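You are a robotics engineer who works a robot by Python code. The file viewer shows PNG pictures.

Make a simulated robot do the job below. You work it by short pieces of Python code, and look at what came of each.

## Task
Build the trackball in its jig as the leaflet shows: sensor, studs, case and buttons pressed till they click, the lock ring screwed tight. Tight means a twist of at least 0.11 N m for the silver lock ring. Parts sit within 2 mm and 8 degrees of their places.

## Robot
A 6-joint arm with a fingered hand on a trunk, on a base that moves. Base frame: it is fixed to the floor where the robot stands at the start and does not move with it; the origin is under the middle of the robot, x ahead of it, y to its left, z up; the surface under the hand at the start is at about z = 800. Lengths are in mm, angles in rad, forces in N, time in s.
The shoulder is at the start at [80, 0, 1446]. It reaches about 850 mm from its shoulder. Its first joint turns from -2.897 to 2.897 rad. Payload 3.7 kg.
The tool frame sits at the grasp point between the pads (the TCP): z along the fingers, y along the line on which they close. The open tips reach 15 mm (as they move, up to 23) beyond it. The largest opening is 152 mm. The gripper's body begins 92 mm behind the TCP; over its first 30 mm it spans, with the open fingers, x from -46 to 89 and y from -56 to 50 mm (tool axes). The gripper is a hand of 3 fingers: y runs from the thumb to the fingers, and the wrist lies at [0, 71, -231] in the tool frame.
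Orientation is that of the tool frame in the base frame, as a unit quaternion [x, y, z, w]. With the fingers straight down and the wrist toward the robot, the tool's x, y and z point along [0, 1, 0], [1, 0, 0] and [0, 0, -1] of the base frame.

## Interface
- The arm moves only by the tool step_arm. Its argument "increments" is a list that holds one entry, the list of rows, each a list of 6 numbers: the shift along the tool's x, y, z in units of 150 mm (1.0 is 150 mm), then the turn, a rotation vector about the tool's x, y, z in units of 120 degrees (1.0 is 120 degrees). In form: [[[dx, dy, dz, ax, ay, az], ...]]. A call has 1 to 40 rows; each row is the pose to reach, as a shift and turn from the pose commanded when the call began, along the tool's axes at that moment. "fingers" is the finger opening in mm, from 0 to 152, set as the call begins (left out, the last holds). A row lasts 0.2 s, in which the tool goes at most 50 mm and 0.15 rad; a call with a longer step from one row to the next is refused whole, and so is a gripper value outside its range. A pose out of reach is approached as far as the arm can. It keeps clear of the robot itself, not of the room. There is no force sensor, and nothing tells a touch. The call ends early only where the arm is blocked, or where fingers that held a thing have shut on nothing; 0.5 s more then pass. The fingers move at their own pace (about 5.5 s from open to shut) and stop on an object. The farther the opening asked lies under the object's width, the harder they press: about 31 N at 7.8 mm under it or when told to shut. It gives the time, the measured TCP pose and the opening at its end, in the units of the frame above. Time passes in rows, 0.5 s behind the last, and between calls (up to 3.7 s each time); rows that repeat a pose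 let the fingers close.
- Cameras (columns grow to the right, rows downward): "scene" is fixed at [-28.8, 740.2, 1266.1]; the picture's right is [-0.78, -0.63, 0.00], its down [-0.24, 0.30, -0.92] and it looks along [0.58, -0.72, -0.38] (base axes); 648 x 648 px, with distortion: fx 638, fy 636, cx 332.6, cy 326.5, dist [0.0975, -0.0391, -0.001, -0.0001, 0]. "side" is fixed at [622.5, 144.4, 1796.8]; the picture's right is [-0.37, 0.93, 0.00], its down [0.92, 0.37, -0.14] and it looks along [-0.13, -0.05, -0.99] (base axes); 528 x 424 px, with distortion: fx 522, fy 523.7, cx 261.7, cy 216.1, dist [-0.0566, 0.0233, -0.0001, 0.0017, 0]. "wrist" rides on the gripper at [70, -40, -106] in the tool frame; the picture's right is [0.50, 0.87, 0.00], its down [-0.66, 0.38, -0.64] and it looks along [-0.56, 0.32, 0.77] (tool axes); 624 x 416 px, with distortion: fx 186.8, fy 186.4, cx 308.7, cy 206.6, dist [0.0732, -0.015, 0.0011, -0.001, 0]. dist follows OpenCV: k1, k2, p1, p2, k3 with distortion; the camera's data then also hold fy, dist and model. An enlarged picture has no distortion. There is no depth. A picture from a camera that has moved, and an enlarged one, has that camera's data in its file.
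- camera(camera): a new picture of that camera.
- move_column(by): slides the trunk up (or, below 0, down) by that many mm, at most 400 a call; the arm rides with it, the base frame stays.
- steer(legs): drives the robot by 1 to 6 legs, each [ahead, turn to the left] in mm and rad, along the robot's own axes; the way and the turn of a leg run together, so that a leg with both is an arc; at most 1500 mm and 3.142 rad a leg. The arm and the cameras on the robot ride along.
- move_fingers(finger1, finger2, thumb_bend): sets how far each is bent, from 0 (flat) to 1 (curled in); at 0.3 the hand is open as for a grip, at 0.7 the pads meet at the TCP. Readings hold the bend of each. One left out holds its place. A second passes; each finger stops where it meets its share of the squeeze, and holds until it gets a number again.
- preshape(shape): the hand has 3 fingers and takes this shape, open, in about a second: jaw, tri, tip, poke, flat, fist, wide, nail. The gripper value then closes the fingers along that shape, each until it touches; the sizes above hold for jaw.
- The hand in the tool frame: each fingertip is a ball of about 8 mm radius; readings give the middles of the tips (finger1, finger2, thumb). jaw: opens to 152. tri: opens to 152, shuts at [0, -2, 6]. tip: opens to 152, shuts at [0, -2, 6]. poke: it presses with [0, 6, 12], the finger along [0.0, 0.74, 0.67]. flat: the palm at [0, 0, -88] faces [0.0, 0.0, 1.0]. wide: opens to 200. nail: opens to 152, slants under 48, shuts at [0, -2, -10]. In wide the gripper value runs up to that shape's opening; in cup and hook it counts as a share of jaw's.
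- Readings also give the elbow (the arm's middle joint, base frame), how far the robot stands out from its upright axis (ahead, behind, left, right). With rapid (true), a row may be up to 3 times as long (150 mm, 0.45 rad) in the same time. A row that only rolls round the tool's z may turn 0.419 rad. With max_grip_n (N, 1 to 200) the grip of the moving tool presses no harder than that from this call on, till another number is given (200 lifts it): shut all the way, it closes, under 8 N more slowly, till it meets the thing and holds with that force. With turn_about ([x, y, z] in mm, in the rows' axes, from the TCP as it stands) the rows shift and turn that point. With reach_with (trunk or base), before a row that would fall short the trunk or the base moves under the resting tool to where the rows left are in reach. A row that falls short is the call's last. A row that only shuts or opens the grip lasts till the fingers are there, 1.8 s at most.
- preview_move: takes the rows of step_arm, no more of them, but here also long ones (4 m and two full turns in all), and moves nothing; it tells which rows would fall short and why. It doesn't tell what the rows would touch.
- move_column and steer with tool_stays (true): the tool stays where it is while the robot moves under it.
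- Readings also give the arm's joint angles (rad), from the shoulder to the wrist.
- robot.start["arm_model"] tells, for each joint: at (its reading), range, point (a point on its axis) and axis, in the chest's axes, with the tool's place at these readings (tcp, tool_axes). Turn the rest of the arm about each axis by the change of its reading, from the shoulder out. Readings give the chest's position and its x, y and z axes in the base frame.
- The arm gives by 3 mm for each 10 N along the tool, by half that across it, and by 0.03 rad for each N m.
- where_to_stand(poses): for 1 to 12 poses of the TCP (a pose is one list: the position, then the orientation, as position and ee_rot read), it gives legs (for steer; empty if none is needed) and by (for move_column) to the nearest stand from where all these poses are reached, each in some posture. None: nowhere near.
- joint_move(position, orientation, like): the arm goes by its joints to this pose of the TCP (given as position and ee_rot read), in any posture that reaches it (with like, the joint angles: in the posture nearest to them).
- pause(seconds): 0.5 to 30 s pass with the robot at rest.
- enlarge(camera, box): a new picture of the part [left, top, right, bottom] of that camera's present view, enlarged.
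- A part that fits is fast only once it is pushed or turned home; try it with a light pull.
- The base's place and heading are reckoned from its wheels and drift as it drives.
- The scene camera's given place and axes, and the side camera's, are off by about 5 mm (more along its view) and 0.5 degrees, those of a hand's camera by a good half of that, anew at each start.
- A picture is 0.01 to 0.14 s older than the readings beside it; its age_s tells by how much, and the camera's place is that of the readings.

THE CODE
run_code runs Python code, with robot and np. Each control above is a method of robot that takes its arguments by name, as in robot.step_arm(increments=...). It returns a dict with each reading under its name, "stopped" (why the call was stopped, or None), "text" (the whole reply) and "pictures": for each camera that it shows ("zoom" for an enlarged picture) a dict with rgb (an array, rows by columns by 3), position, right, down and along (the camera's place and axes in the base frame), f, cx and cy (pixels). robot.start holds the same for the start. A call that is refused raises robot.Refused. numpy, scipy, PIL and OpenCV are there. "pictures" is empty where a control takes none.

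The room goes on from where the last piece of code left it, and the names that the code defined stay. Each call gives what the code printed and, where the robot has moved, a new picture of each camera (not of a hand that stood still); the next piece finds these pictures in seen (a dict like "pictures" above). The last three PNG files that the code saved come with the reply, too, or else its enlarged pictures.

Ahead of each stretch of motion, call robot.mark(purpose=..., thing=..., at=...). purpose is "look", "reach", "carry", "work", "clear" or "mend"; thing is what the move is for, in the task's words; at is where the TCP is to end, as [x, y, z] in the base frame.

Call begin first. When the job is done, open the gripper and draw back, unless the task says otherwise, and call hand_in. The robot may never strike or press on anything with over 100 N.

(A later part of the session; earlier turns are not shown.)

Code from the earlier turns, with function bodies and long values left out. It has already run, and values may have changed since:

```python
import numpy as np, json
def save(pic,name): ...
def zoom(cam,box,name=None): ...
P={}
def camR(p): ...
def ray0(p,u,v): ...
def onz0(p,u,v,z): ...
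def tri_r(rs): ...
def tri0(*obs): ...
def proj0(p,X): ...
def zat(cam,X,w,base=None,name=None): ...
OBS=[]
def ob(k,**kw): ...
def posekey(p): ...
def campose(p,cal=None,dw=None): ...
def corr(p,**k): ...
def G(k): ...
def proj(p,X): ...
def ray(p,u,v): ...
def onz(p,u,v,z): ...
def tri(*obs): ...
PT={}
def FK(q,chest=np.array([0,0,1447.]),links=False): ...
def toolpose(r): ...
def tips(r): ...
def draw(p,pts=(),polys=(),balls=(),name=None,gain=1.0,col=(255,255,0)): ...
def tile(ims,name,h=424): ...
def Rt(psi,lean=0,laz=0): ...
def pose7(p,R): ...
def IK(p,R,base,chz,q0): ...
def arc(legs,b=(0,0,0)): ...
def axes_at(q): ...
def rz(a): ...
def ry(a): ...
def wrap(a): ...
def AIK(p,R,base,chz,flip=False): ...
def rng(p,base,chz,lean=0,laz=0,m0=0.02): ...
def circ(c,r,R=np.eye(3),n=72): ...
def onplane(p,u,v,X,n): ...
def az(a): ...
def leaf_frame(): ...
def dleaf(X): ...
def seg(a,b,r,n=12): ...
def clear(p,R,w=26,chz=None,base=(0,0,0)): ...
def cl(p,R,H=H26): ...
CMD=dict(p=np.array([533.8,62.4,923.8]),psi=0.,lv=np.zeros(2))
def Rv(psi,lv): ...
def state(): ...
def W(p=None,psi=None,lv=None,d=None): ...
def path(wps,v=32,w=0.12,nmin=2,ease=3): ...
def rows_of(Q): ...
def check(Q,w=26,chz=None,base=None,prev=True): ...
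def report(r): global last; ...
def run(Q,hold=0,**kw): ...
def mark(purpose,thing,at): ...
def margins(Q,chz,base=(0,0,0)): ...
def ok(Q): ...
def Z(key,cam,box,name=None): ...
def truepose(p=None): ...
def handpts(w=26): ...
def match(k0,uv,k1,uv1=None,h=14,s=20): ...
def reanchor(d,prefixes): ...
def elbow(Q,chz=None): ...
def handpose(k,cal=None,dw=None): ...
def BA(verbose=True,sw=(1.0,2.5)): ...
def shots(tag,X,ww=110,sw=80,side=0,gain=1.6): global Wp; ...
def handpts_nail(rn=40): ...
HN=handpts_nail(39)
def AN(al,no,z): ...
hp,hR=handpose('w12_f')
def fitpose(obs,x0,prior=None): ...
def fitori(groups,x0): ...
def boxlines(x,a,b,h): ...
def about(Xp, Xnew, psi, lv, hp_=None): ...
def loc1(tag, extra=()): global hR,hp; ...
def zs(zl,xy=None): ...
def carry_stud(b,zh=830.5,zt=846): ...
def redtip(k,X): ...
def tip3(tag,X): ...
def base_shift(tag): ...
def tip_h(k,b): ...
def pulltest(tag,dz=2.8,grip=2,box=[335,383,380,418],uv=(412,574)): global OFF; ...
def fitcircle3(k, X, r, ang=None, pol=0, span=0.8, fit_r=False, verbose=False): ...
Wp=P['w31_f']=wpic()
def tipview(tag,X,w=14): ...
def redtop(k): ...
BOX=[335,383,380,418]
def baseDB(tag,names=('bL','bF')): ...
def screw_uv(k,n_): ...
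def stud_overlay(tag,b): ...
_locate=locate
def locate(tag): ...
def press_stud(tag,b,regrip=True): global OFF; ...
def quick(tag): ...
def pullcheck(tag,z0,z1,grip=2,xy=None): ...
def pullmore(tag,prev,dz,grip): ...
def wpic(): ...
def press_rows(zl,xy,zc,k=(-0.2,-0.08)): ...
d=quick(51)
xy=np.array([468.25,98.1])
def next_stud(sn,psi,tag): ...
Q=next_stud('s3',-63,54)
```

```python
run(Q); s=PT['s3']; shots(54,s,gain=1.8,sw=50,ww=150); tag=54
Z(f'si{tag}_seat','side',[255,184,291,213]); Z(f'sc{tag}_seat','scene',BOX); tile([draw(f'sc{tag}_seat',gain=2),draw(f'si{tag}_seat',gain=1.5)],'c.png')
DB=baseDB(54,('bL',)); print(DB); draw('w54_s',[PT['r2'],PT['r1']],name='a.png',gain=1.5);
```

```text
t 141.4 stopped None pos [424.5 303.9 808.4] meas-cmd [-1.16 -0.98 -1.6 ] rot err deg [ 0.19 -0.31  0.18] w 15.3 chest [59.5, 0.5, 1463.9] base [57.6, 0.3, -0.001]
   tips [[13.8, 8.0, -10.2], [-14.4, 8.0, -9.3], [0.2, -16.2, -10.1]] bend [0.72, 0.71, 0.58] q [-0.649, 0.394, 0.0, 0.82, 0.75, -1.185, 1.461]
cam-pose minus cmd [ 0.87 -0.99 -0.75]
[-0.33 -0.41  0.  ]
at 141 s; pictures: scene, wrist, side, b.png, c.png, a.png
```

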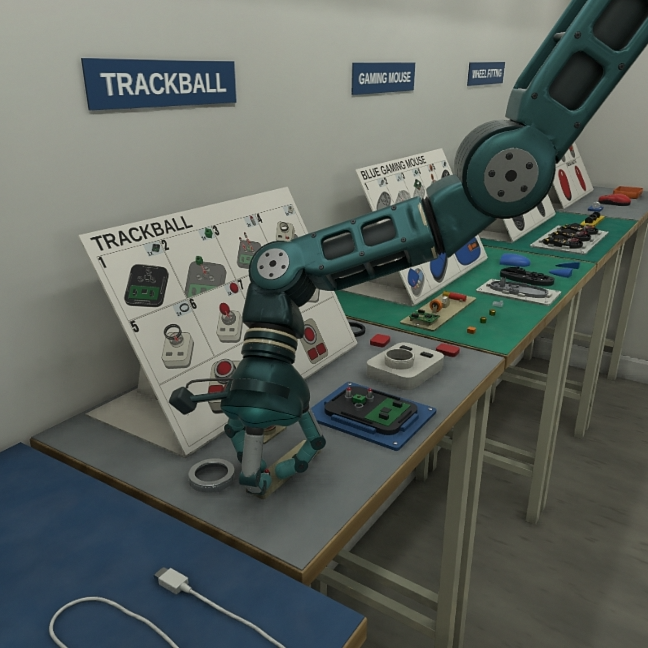

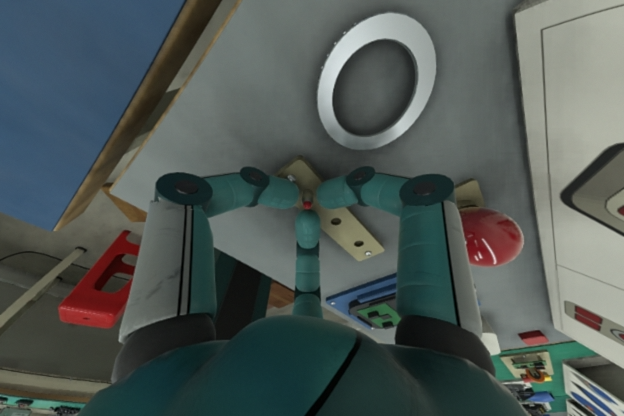

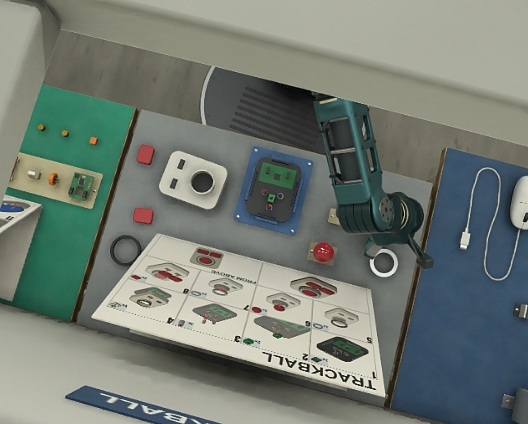

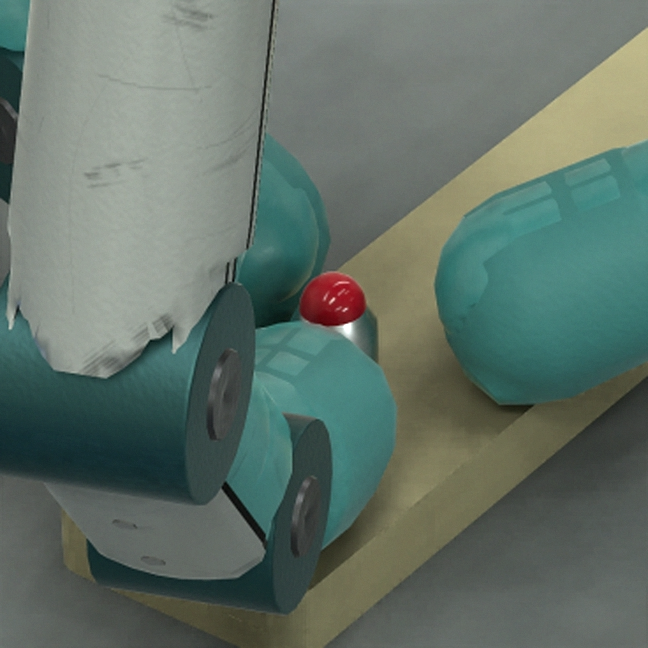

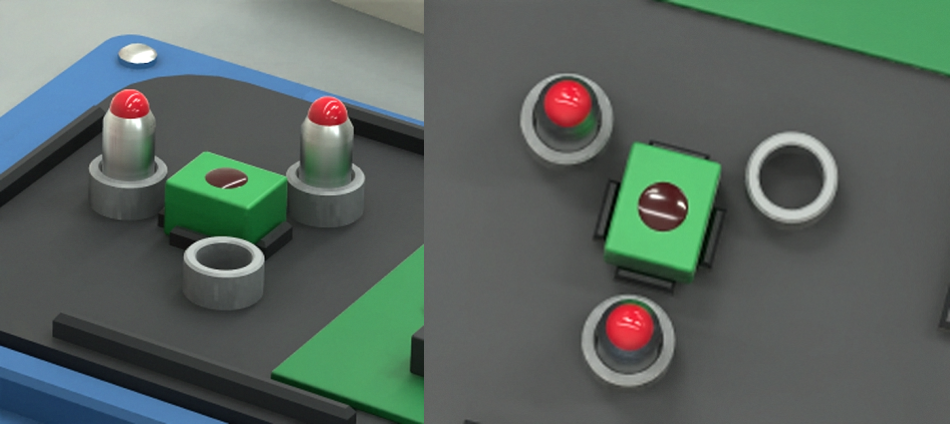

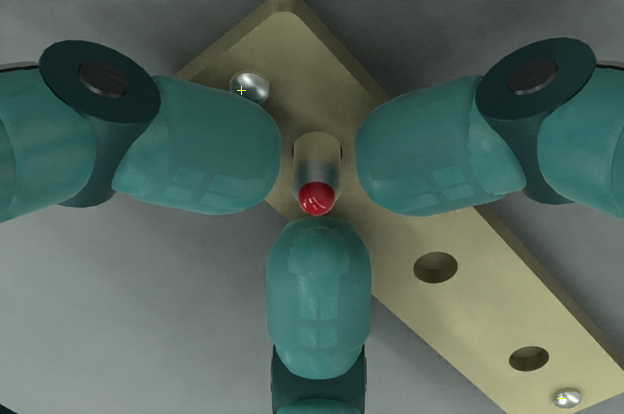

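```python
for b_,uv in (('bR',(568-424,102)),('bF',(630-424,327))): print(b_,tri(('sc54_seat',*redtip('sc54_seat',np.r_[PT[b_][:2],831])),('si54_seat',*uv))[0]-PT[b_]-DB)
USE=[]; loc1(54,[('w54_s','s3',*redtip('w54_s',PT['s3']),1.2),('w54_s','r1',567,398,1.5),('w54_s','r2',249,89,1.5)]); print(PT['s3']-hp)
OFF=CMD['p']-hp; xy=PT['s3']-hR@[-0.25,0.4,0]
r=run(zs([808.4,808.1,808.1,808.1],xy),fingers=0,max_grip_n=4); assert 3.5<r['width']<8
OFF=np.array([0.75,-0.45,1.5])-hR@[-0.3,0.3,0]; USE=['jFL','jNL','jNR','jFR']
r=carry_stud('bL',zh=827,zt=850); shots(55,PT['bL']+[0,0,9],gain=2.2,sw=36,ww=60); loc1(55)
tip,bb=stud_overlay(55,'bL')
```

```text
bR [-0.11  0.03 10.64]
bF [ 0.02 -0.05 10.65]
[]
hand [425.42 304.38 809.13] cmd-hand [0.24 0.5  0.87] rot [ 0.18 -0.4   0.07]
[ 0.09  0.6  11.6 ]
t 142.3 stopped None pos [425.4 305.4 808.1] meas-cmd [-0.39 -0.55 -0.87] rot err deg [ 0.08 -0.33  0.18] w 4.6 chest [59.5, 0.3, 1463.9] base [57.6, 0.3, -0.001]
   tips [[10.5, 5.5, -10.0], [-9.0, 4.7, -10.1], [0.0, -10.1, -9.9]] bend [0.74, 0.74, 0.91] q [-0.653, 0.403, 0.0, 0.803, 0.754, -1.176, 1.456]
t 146.0 stopped None pos [440.  109.  826.9] meas-cmd [-0.75 -0.6  -1.6 ] rot err deg [ 0.08 -0.33  0.18] w 4.5 chest [59.5, 0.2, 1463.9] base [57.6, 0.3, -0.001]
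   tips [[9.8, 4.7, -10.1], [-9.0, 4.7, -10.1], [0.0, -10.1, -9.9]] bend [0.74, 0.74, 0.91] q [-0.136, 0.136, 0.0, 1.283, 0.656, -1.663, 1.21]
cam-pose minus cmd [ 0.41  0.11 -1.33]
[('jFL', array([ 5. , -1.3]), np.float64(1.35)), ('jNR', array([1.8, 1.2]), np.float64(1.45))]
hand [440.78 109.81 826.89] cmd-hand [-0.04 -0.2   1.61] rot [ 0.16 -0.22  0.18]
med res 0.01 21
tip [441.24 108.91 840.78] in hand [  0.06   1.   -13.89] boss model [439.87 109.65 820.17] seen [440.01 109.74 820.17]
at 146 s; pictures: scene, wrist, side, a.png, b.png, c.png
```

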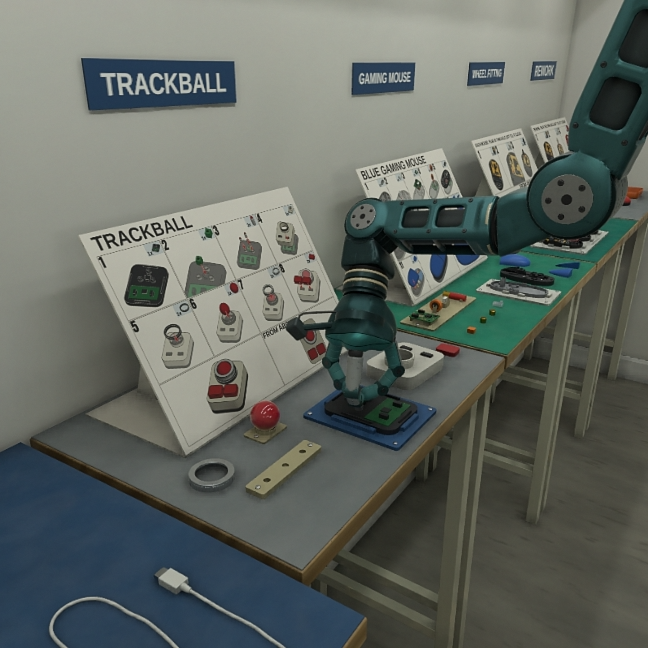

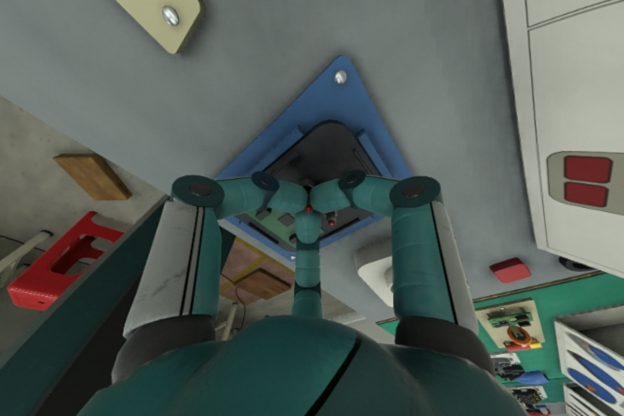

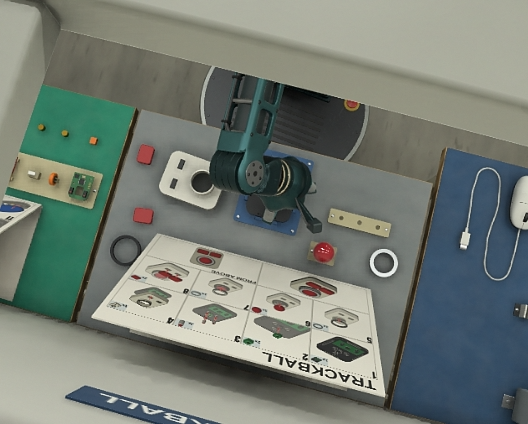

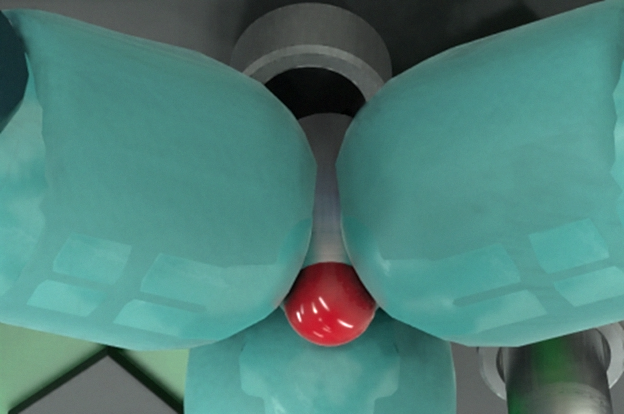

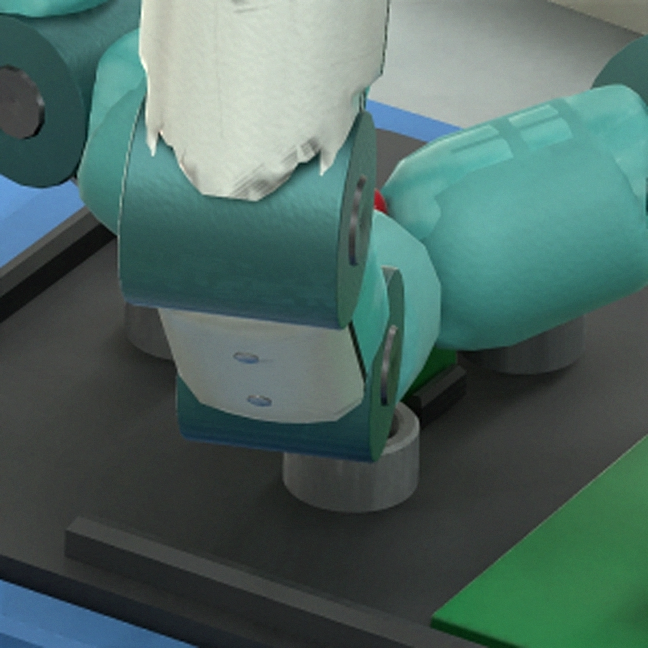

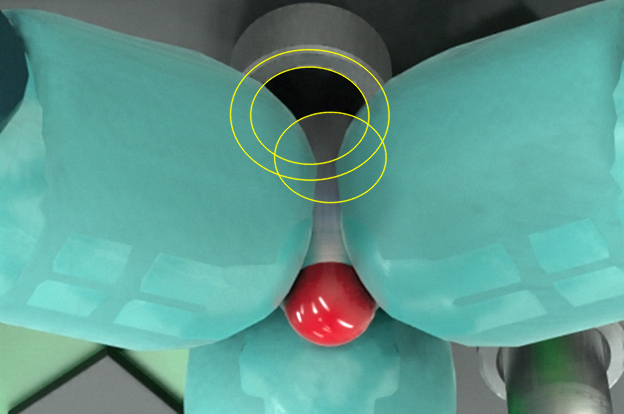

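```python
OFF=CMD['p']-hp; xy=hp+[-1.05,0.45,0]; mark('carry','stud',np.r_[xy[:2],819.6])
r=run(zs([826,824.3,822.8,821.5,820.4,819.6],xy)); shots(56,PT['bL']+[0,0,9],gain=2.2,sw=36,ww=60); loc1(56); tip,bb=stud_overlay(56,'bL'); print(base_shift(56))
```

```text
t 147.6 stopped None pos [438.5 109.5 818.9] meas-cmd [-1.2  -0.55 -2.31] rot err deg [ 0.08 -0.33  0.29] w 4.7 chest [59.5, 0.3, 1463.9] base [57.6, 0.3, -0.001]
   tips [[9.8, 4.7, -10.1], [-9.0, 4.7, -10.1], [0.0, -10.1, -9.9]] bend [0.74, 0.74, 0.91] q [-0.14, 0.14, 0.0, 1.248, 0.656, -1.635, 1.192]
cam-pose minus cmd [-0.99 -0.71 -1.9 ]
[('jFL', array([-2.4, 22.3]), np.float64(1.3)), ('jNR', array([-0.4,  5.2]), np.float64(1.22))]
hand [439.58 110.56 819.26] cmd-hand [ 0.12 -0.51  1.95] rot [ 0.23 -0.36  0.32]
med res 0.226 21
tip [440.02 109.67 833.24] in hand [  0.09   0.98 -13.98] boss model [439.87 109.65 820.17] seen [440.26 109.05 820.17]
(array([-0.4 , -0.41,  0.  ]), np.float32(0.8530624))
at 148 s; pictures: scene, wrist, side, a.png, b.png, c.png
```

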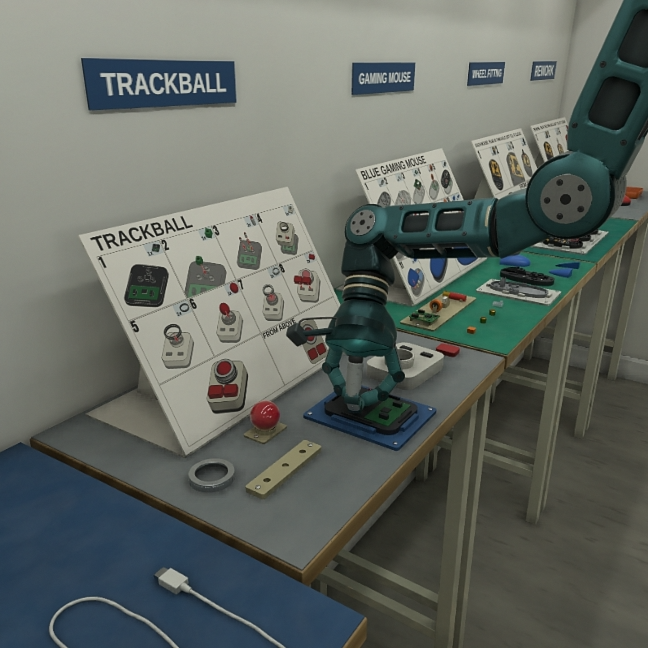

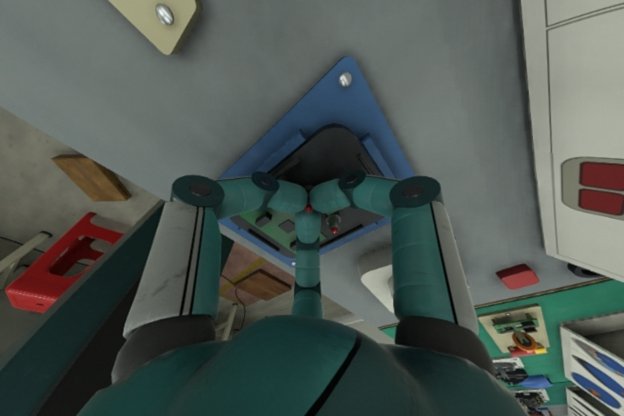

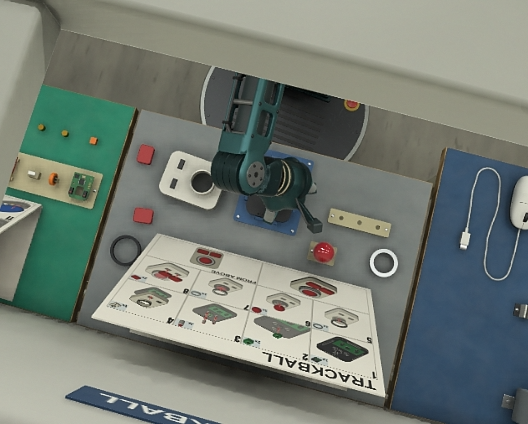

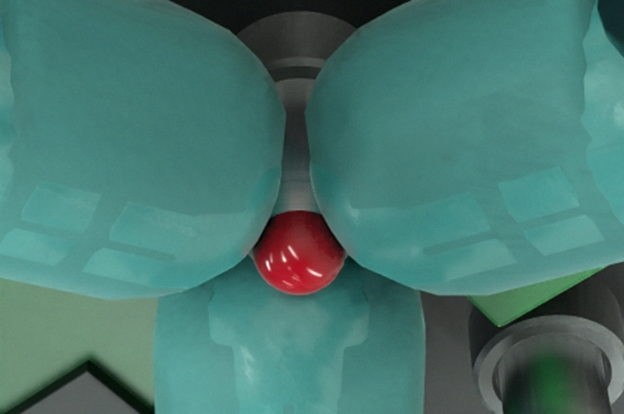

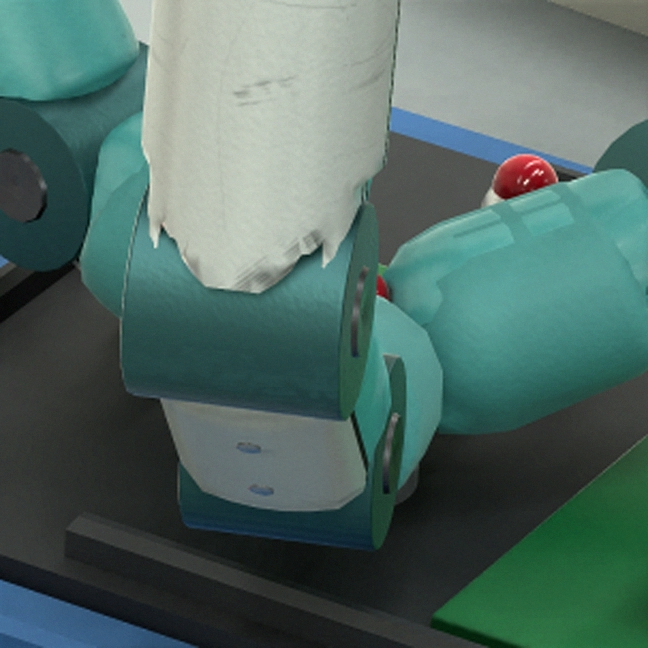

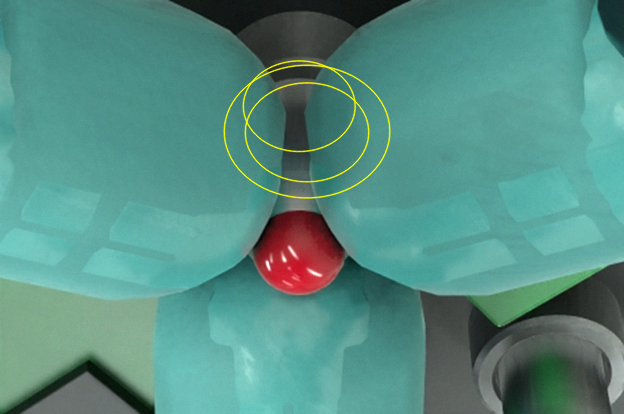

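```python
OFF=CMD['p']-hp; xy=np.array([439.9,110.1]); mark('work','stud',np.r_[xy,817.5]); USE=['jFL']
_l=locate
def locate(tag):
    _locate(tag,USE)
    for n_ in EXTRA:
        k=f'w{tag}_{n_}'; P[k]=zat('wrist',PT[n_],104,P[f'w{tag}_f']); u=proj(k,PT[n_])[0]; uv,sc=match(*EXTRA[n_],k,u,h=30,s=35); OBS.append((k,n_,uv[0],uv[1],1.5))
EXTRA={}
for n_ in ('r1',):
    P['w56_'+n_]=zat('wrist',PT[n_],104,Wp); EXTRA[n_]=('w56_'+n_,proj('w56_'+n_,PT[n_])[0])
run(zs([820.3],xy),fingers=13,max_grip_n=20)
run(press_rows([820.3,820.3,819.7,818.4,817,815.6,814.2,813],xy,819.5,k=(-0.1,-0.08)),fingers=0,max_grip_n=25)
d=quick(57); print(tip_h('w57_s',PT['bL']+d),PT['bL']+d)
```

```text
t 148.3 stopped None pos [440.6 109.4 818.4] meas-cmd [ 0.58 -0.19 -3.85] rot err deg [ 0.08 -0.33  0.18] w 7.7 chest [59.5, 0.3, 1463.9] base [57.6, 0.3, -0.001]
   tips [[10.5, 5.5, -10.7], [-9.6, 5.8, -9.9], [0.9, -11.9, -10.2]] bend [0.73, 0.73, 0.6] q [-0.136, 0.141, 0.0, 1.251, 0.656, -1.641, 1.194]
t 150.7 stopped None pos [439.8 109.9 817.1] meas-cmd [0.43 0.83 2.15] rot err deg [ 0.27 -0.64  0.18] w 4.3 chest [57.5, -0.1, 1464.4] base [57.6, 0.3, -0.001]
   tips [[9.4, 5.4, -11.1], [-8.2, 5.0, -9.5], [-0.3, -8.7, -10.9]] bend [0.75, 0.75, 0.92] q [-0.136, 0.143, 0.0, 1.237, 0.656, -1.628, 1.182]
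[('jFL', array([13.7, 20. ]), np.float64(1.29))]
hand [440.18 109.83 817.98] cmd-hand [-0.81 -0.76 -3.03] rot [ 0.31 -0.58  0.32]
base [-0.42 -0.31  0.  ]
[440.43 109.33 830.5 ] [439.78 109.75 820.17]
at 151 s; pictures: scene, wrist, side, a.png, b.png
```

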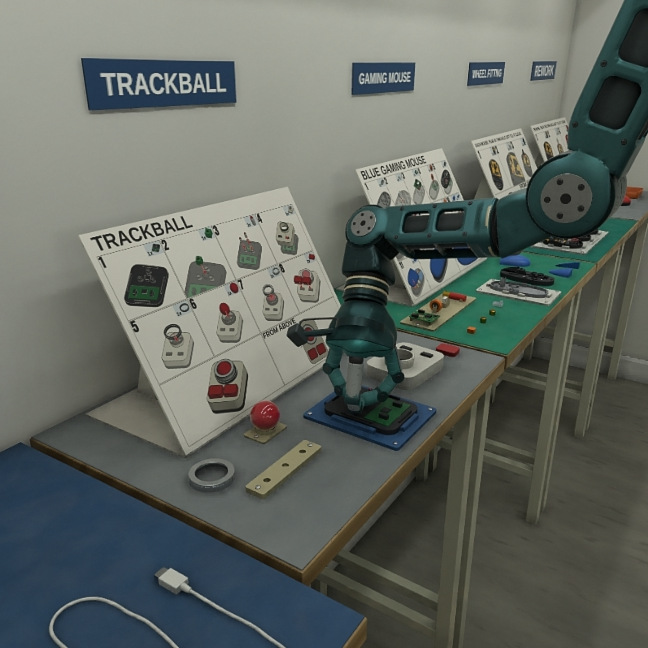

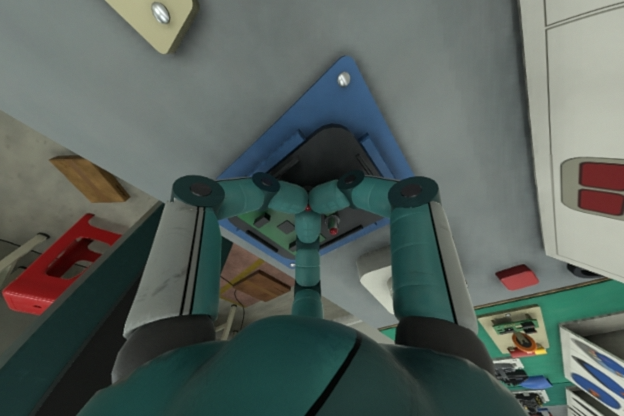

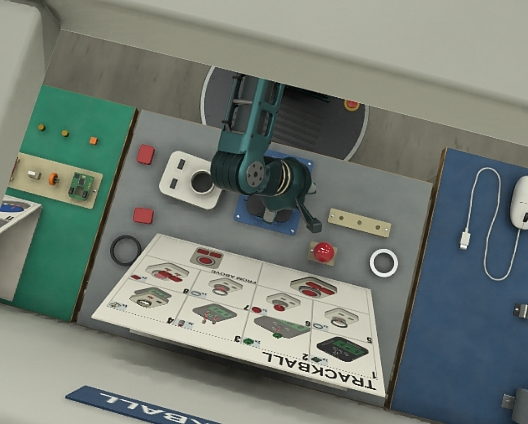

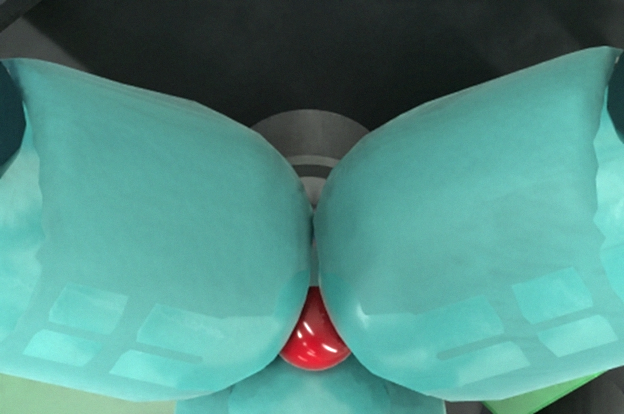

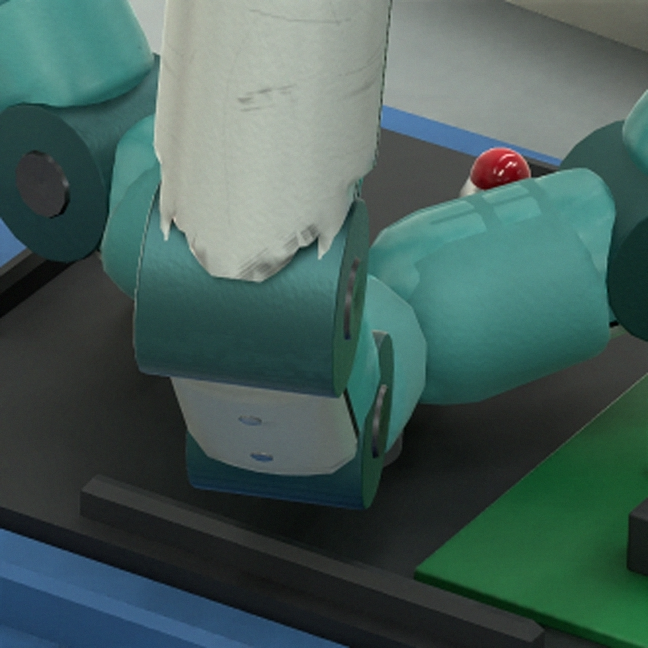

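```python
pullcheck(58,816.5,819.3,xy=[439.9,110.0])
```

```text
t 151.8 stopped None pos [439.7 110.2 817. ] meas-cmd [-0.32  0.71 -1.45] rot err deg [ 0.33 -0.39  0.18] w 4.9 chest [59.5, 0.1, 1464.0] base [57.6, 0.3, -0.001]
   tips [[9.4, 5.4, -11.1], [-8.2, 5.0, -9.5], [0.2, -10.1, -9.6]] bend [0.74, 0.74, 0.91] q [-0.138, 0.143, 0.0, 1.237, 0.656, -1.63, 1.185]
[('jFL', array([ 3. , -3.6]), np.float64(1.34))]
hand [440.1  110.18 817.98] cmd-hand [-0.08 -0.69  0.47] rot [ 0.15 -0.4   0.29]
t 152.9 stopped None pos [440.5 109.5 819.6] meas-cmd [ 0.48  0.01 -1.65] rot err deg [ 0.19 -0.31  0.18] w 4.8 chest [60.8, -0.7, 1465.8] base [57.6, 0.3, -0.001]
   tips [[9.8, 6.0, -10.4], [-8.9, 4.4, -9.7], [0.2, -10.1, -9.6]] bend [0.74, 0.74, 0.91] q [-0.138, 0.141, 0.0, 1.246, 0.656, -1.635, 1.192]
[('jFL', array([18.7, 11.3]), np.float64(1.32))]
hand [439.9  110.14 819.43] cmd-hand [ 0.12 -0.65  1.82] rot [ 0.23 -0.36  0.27]
base moved px [array([-0.02, -0.04]), array([ 0.04, -0.07])]
at 153 s; pictures: scene, wrist, side, a.png, b.png
```

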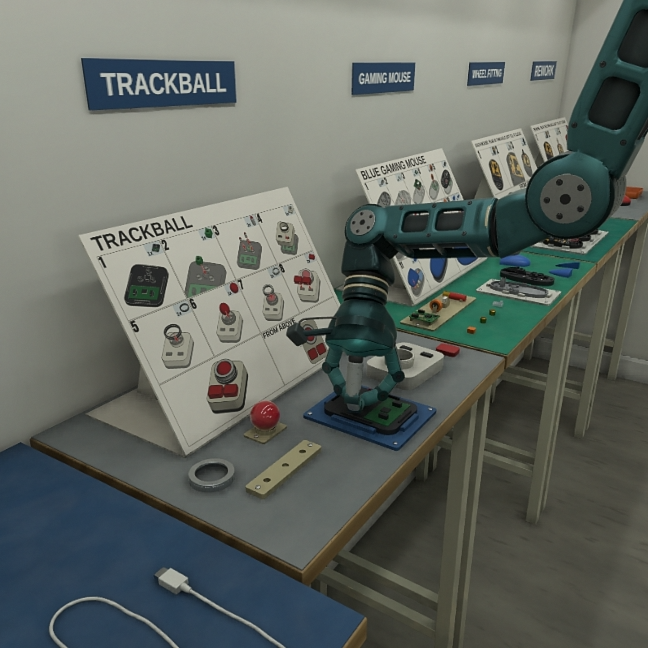

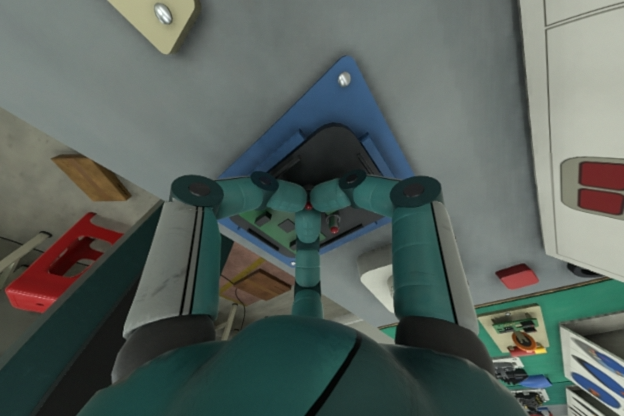

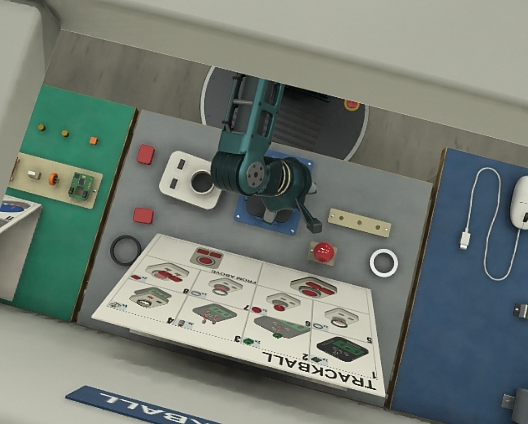

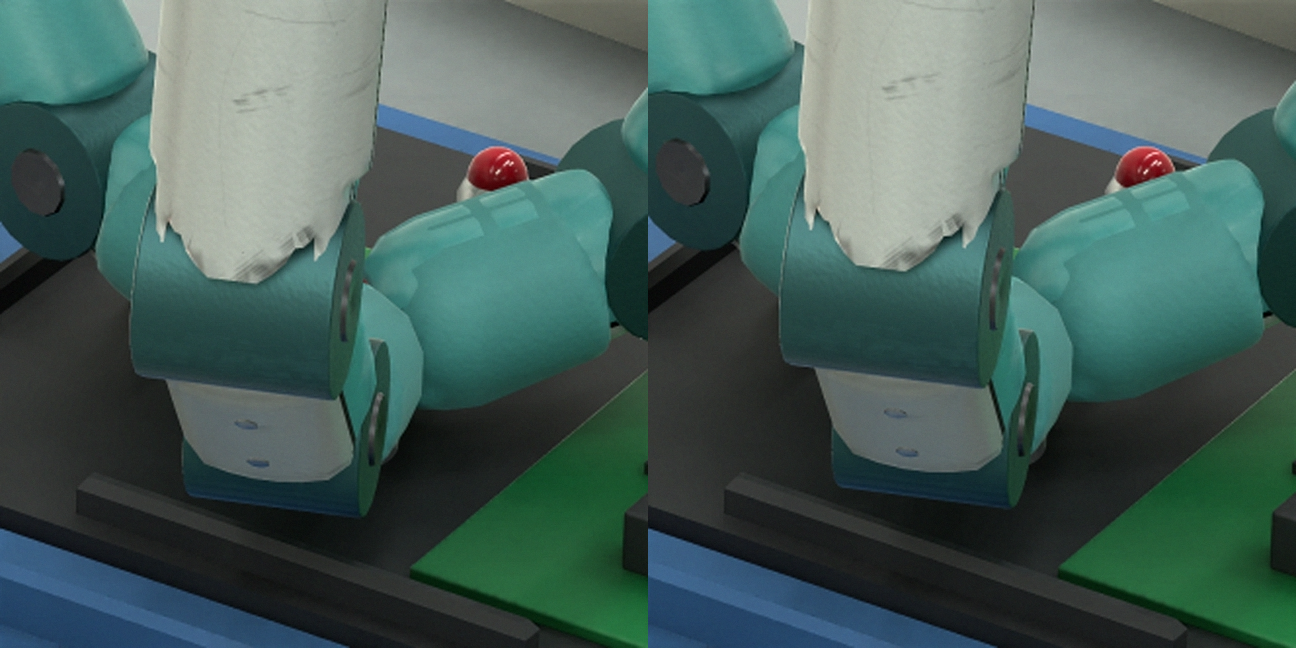

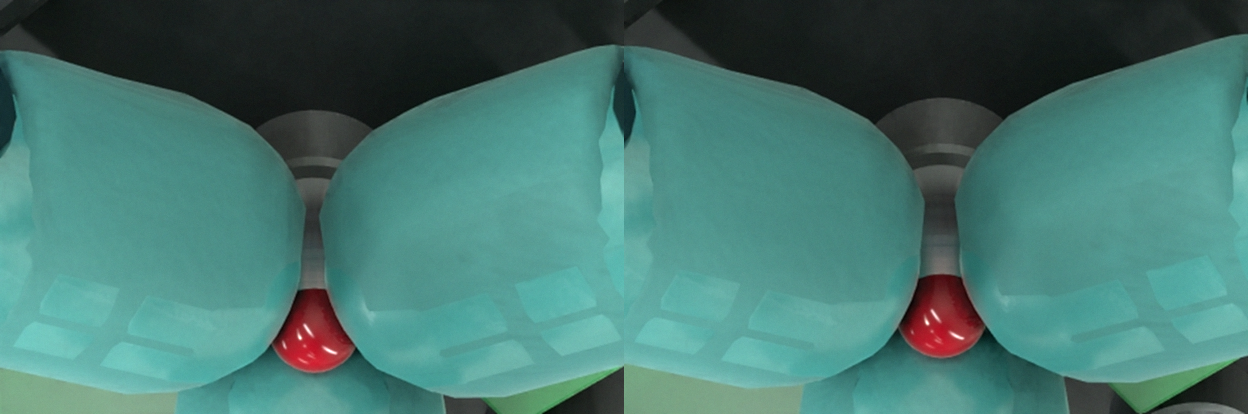

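```python
pullmore(59,58,1.3,2)
```

```text
t 154.2 stopped None pos [438.9 109.2 820. ] meas-cmd [-1.12 -0.29 -2.55] rot err deg [ 0.19 -0.31  0.18] w 5.1 chest [60.9, -0.7, 1465.8] base [57.6, 0.3, -0.001]
   tips [[9.8, 6.0, -10.4], [-8.1, 4.9, -8.9], [0.2, -10.1, -9.6]] bend [0.74, 0.74, 0.91] q [-0.138, 0.14, 0.0, 1.255, 0.656, -1.641, 1.196]
[('jFL', array([14.4, 14.1]), np.float64(1.34))]
hand [439.66 110.07 820.76] cmd-hand [ 0.36 -0.58  1.79] rot [ 0.23 -0.29  0.2 ]
base moved px [array([-3.4 , -0.01]), array([-3.15, -0.72])]
at 154 s; pictures: scene, wrist, side, a.png, b.png
```

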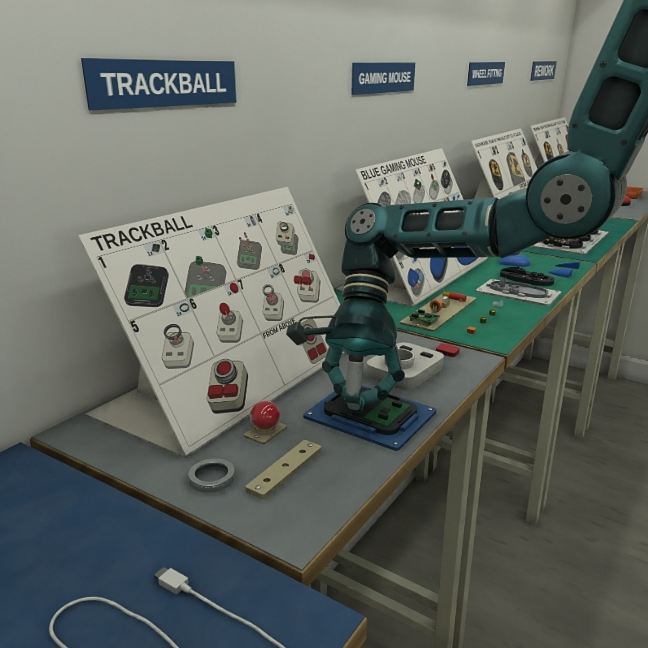

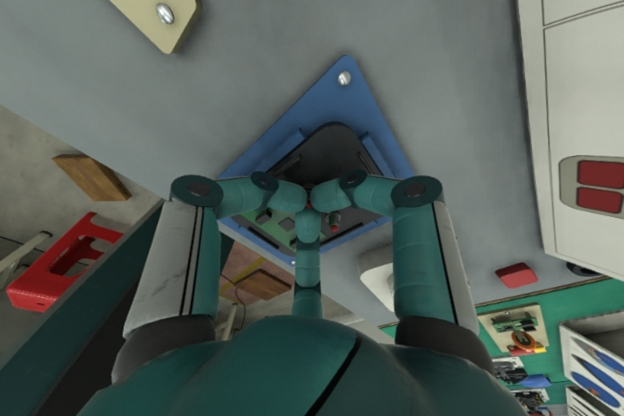

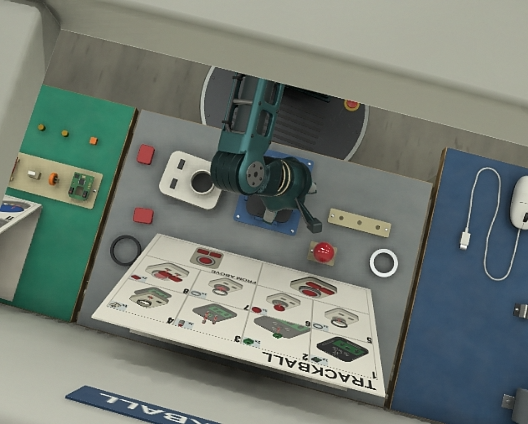

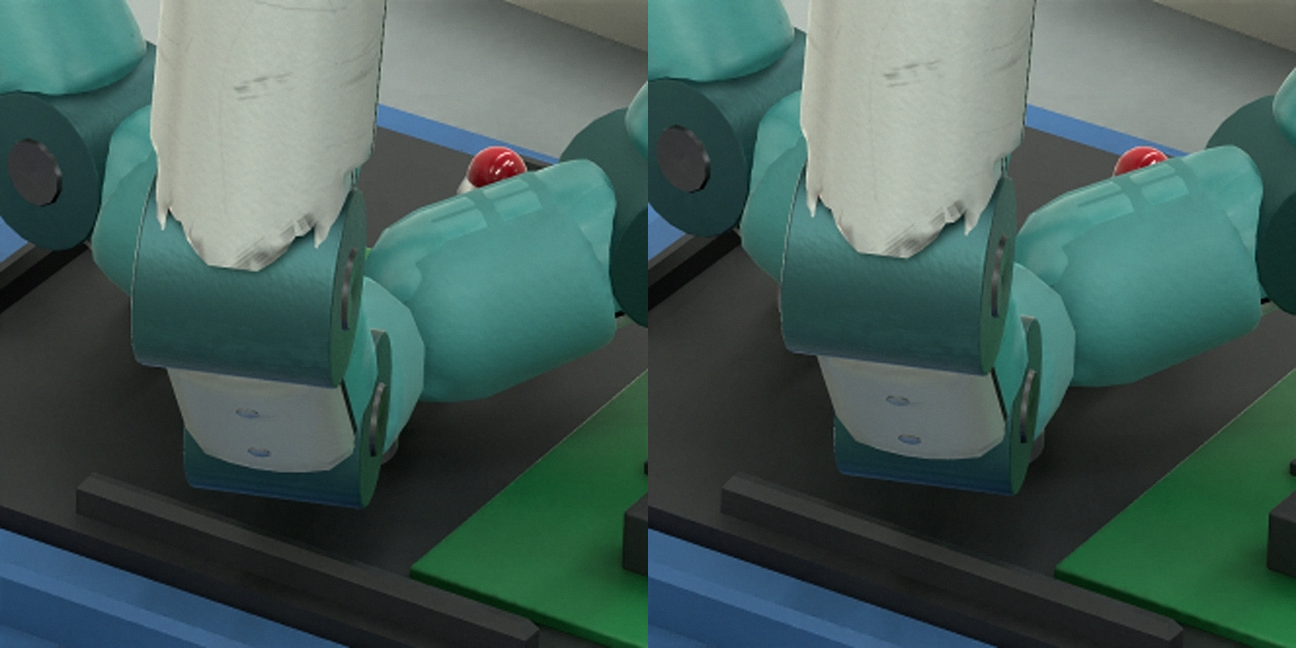

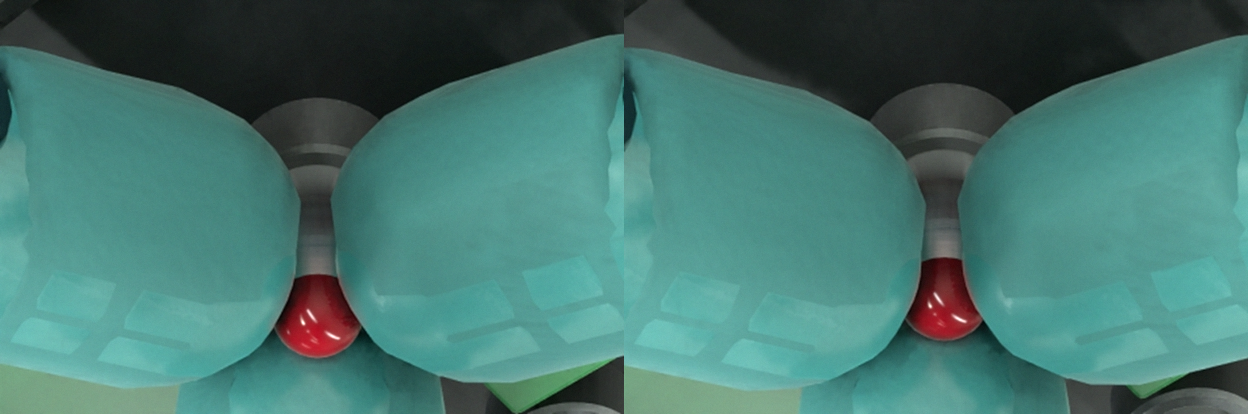

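```python
OFF=np.array([0.15,-0.6,1.7]); xy=np.array([440.1,109.9])
r=run(zs([820.3,818.8,817.7,817.6],xy),fingers=13,max_grip_n=20); r=run(zs([817.6]),fingers=0,max_grip_n=2)
P['w60b_f']=wpic(); Z('sc60_p1','scene',BOX); loc1('60b'); Z('w60b_s','wrist',[278,175,338,215])
pullmore(61,60,2.6,2)
```

```text
t 155.7 stopped None pos [439.  109.8 817.6] meas-cmd [-1.25  0.5  -1.7 ] rot err deg [ 0.13 -0.56  0.18] w 13.3 chest [60.5, -0.3, 1465.8] base [57.6, 0.3, -0.001]
   tips [[14.0, 8.4, -9.9], [-11.7, 6.8, -10.8], [-0.1, -13.2, -9.6]] bend [0.72, 0.73, 0.59] q [-0.138, 0.143, 0.0, 1.239, 0.654, -1.63, 1.187]
t 156.7 stopped None pos [439.7 109.3 816.9] meas-cmd [-0.55 -0.   -2.4 ] rot err deg [ 0.16 -0.2   0.18] w 5.2 chest [60.9, -0.5, 1465.8] base [57.6, 0.3, -0.001]
   tips [[10.4, 6.0, -10.1], [-9.1, 4.9, -9.0], [0.0, -9.8, -10.0]] bend [0.73, 0.74, 0.91] q [-0.138, 0.143, 0.0, 1.237, 0.654, -1.63, 1.187]
[('jFL', array([ 4.3, -1.3]), np.float64(1.32))]
hand [439.83 110.   817.42] cmd-hand [ 0.42 -0.7   1.88] rot [ 0.12 -0.31  0.25]
t 157.7 stopped None pos [439.6 108.7 819.1] meas-cmd [-0.65 -0.6  -2.8 ] rot err deg [ 0.16 -0.2   0.18] w 5.2 chest [60.9, -0.5, 1465.8] base [57.6, 0.3, -0.001]
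   tips [[10.4, 6.0, -10.1], [-9.1, 4.9, -9.0], [0.0, -9.8, -10.0]] bend [0.73, 0.74, 0.91] q [-0.136, 0.141, 0.0, 1.246, 0.654, -1.637, 1.19]
[('jFL', array([-5.8,  3.5]), np.float64(1.33))]
hand [440.   109.64 819.38] cmd-hand [ 0.25 -0.34  2.52] rot [ 0.17 -0.27  0.24]
base moved px [array([-2.26,  0.07]), array([-2.04, -0.71])]
at 158 s; pictures: scene, wrist, side, a.png, b.png
```

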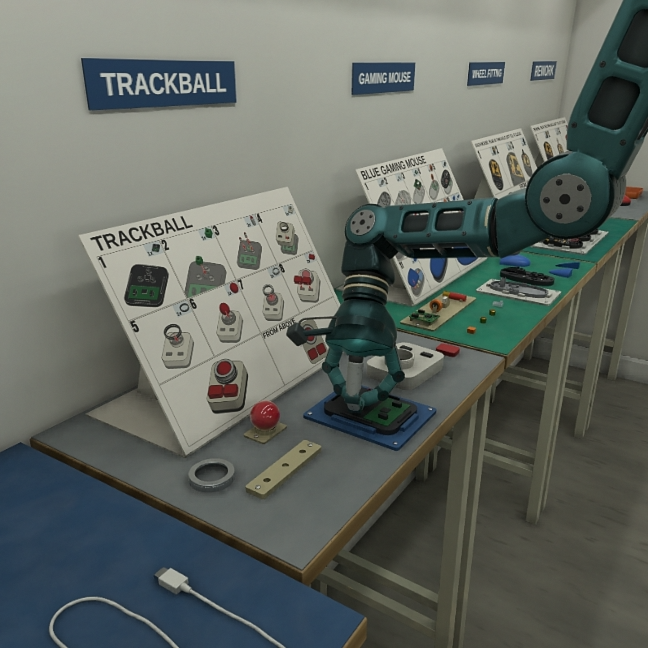

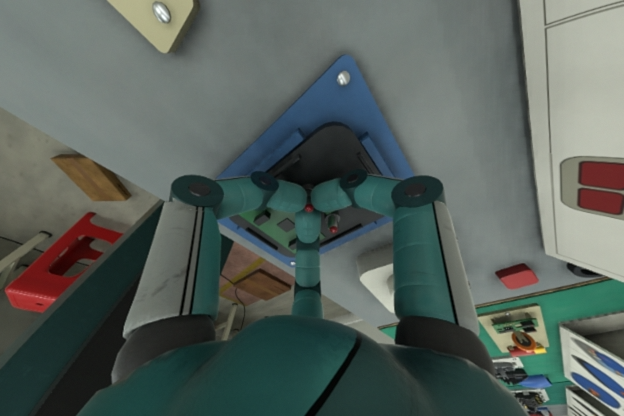

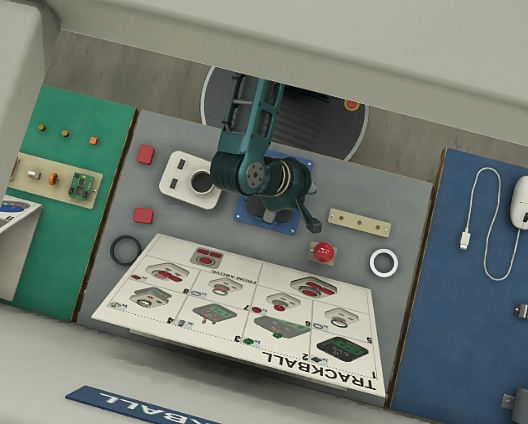

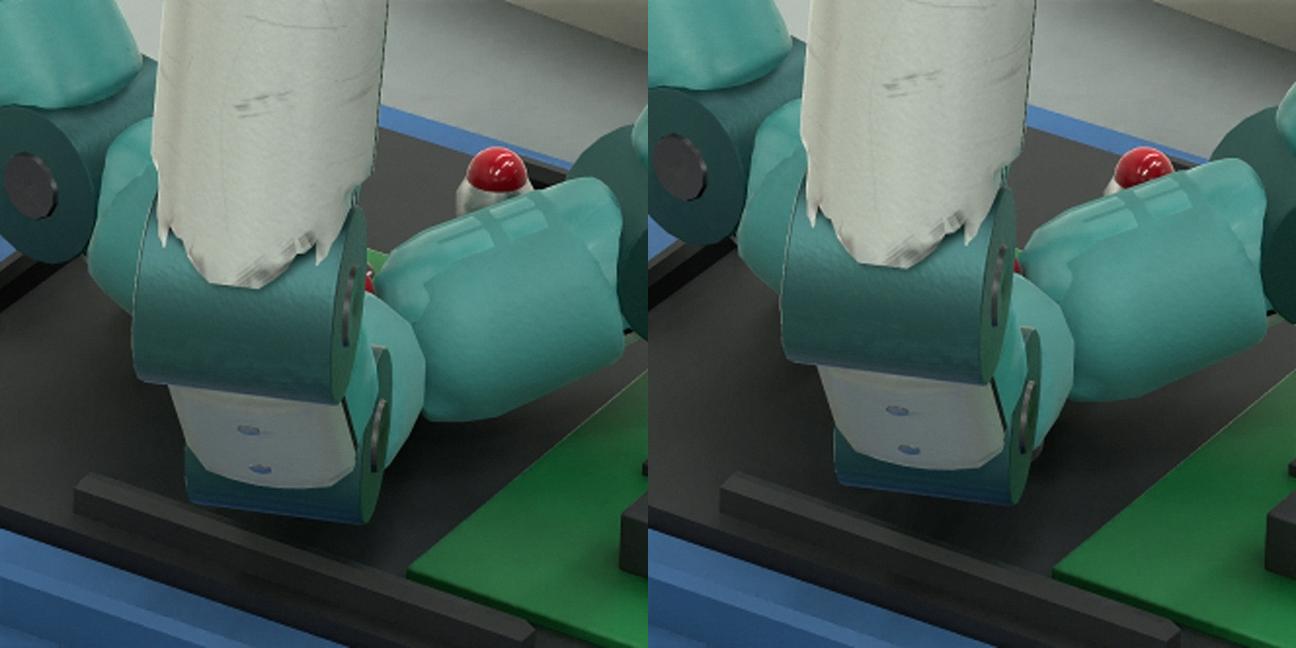

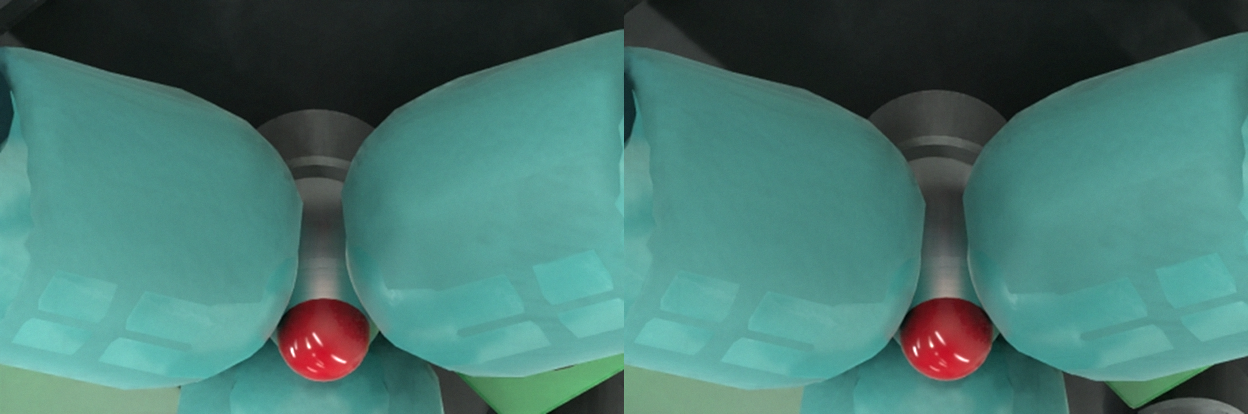

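```python
OFF=np.array([0.25,-0.5,1.9]); mark('mend','stud',np.r_[xy,817])
r=run(zs([821.5,823.5,825.3,826,825,823.5,822,820.7,819.7]),fingers=0,max_grip_n=3); d=quick(62); print(tip_h('w62_s',PT['bL']+d),PT['bL']+d)
```

```text
t 159.5 stopped None pos [438.3 108.5 821. ] meas-cmd [-1.95 -0.8  -0.6 ] rot err deg [ 0.19 -0.31  0.29] w 5.6 chest [60.3, -0.7, 1465.9] base [57.6, 0.3, -0.001]
   tips [[9.8, 6.0, -11.4], [-8.2, 5.0, -10.6], [0.0, -9.8, -10.0]] bend [0.74, 0.75, 0.91] q [-0.134, 0.14, 0.0, 1.257, 0.656, -1.644, 1.194]
[('jFL', array([ 2.1, 12. ]), np.float64(1.34))]
hand [439.6  109.42 821.4 ] cmd-hand [ 0.65 -0.12  0.2 ] rot [ 0.25 -0.34  0.22]
base [0.32 0.16 0.  ]
[440.87 109.99 837.64] [440.52 110.22 820.17]
at 160 s; pictures: scene, wrist, side, a.png, b.png
```

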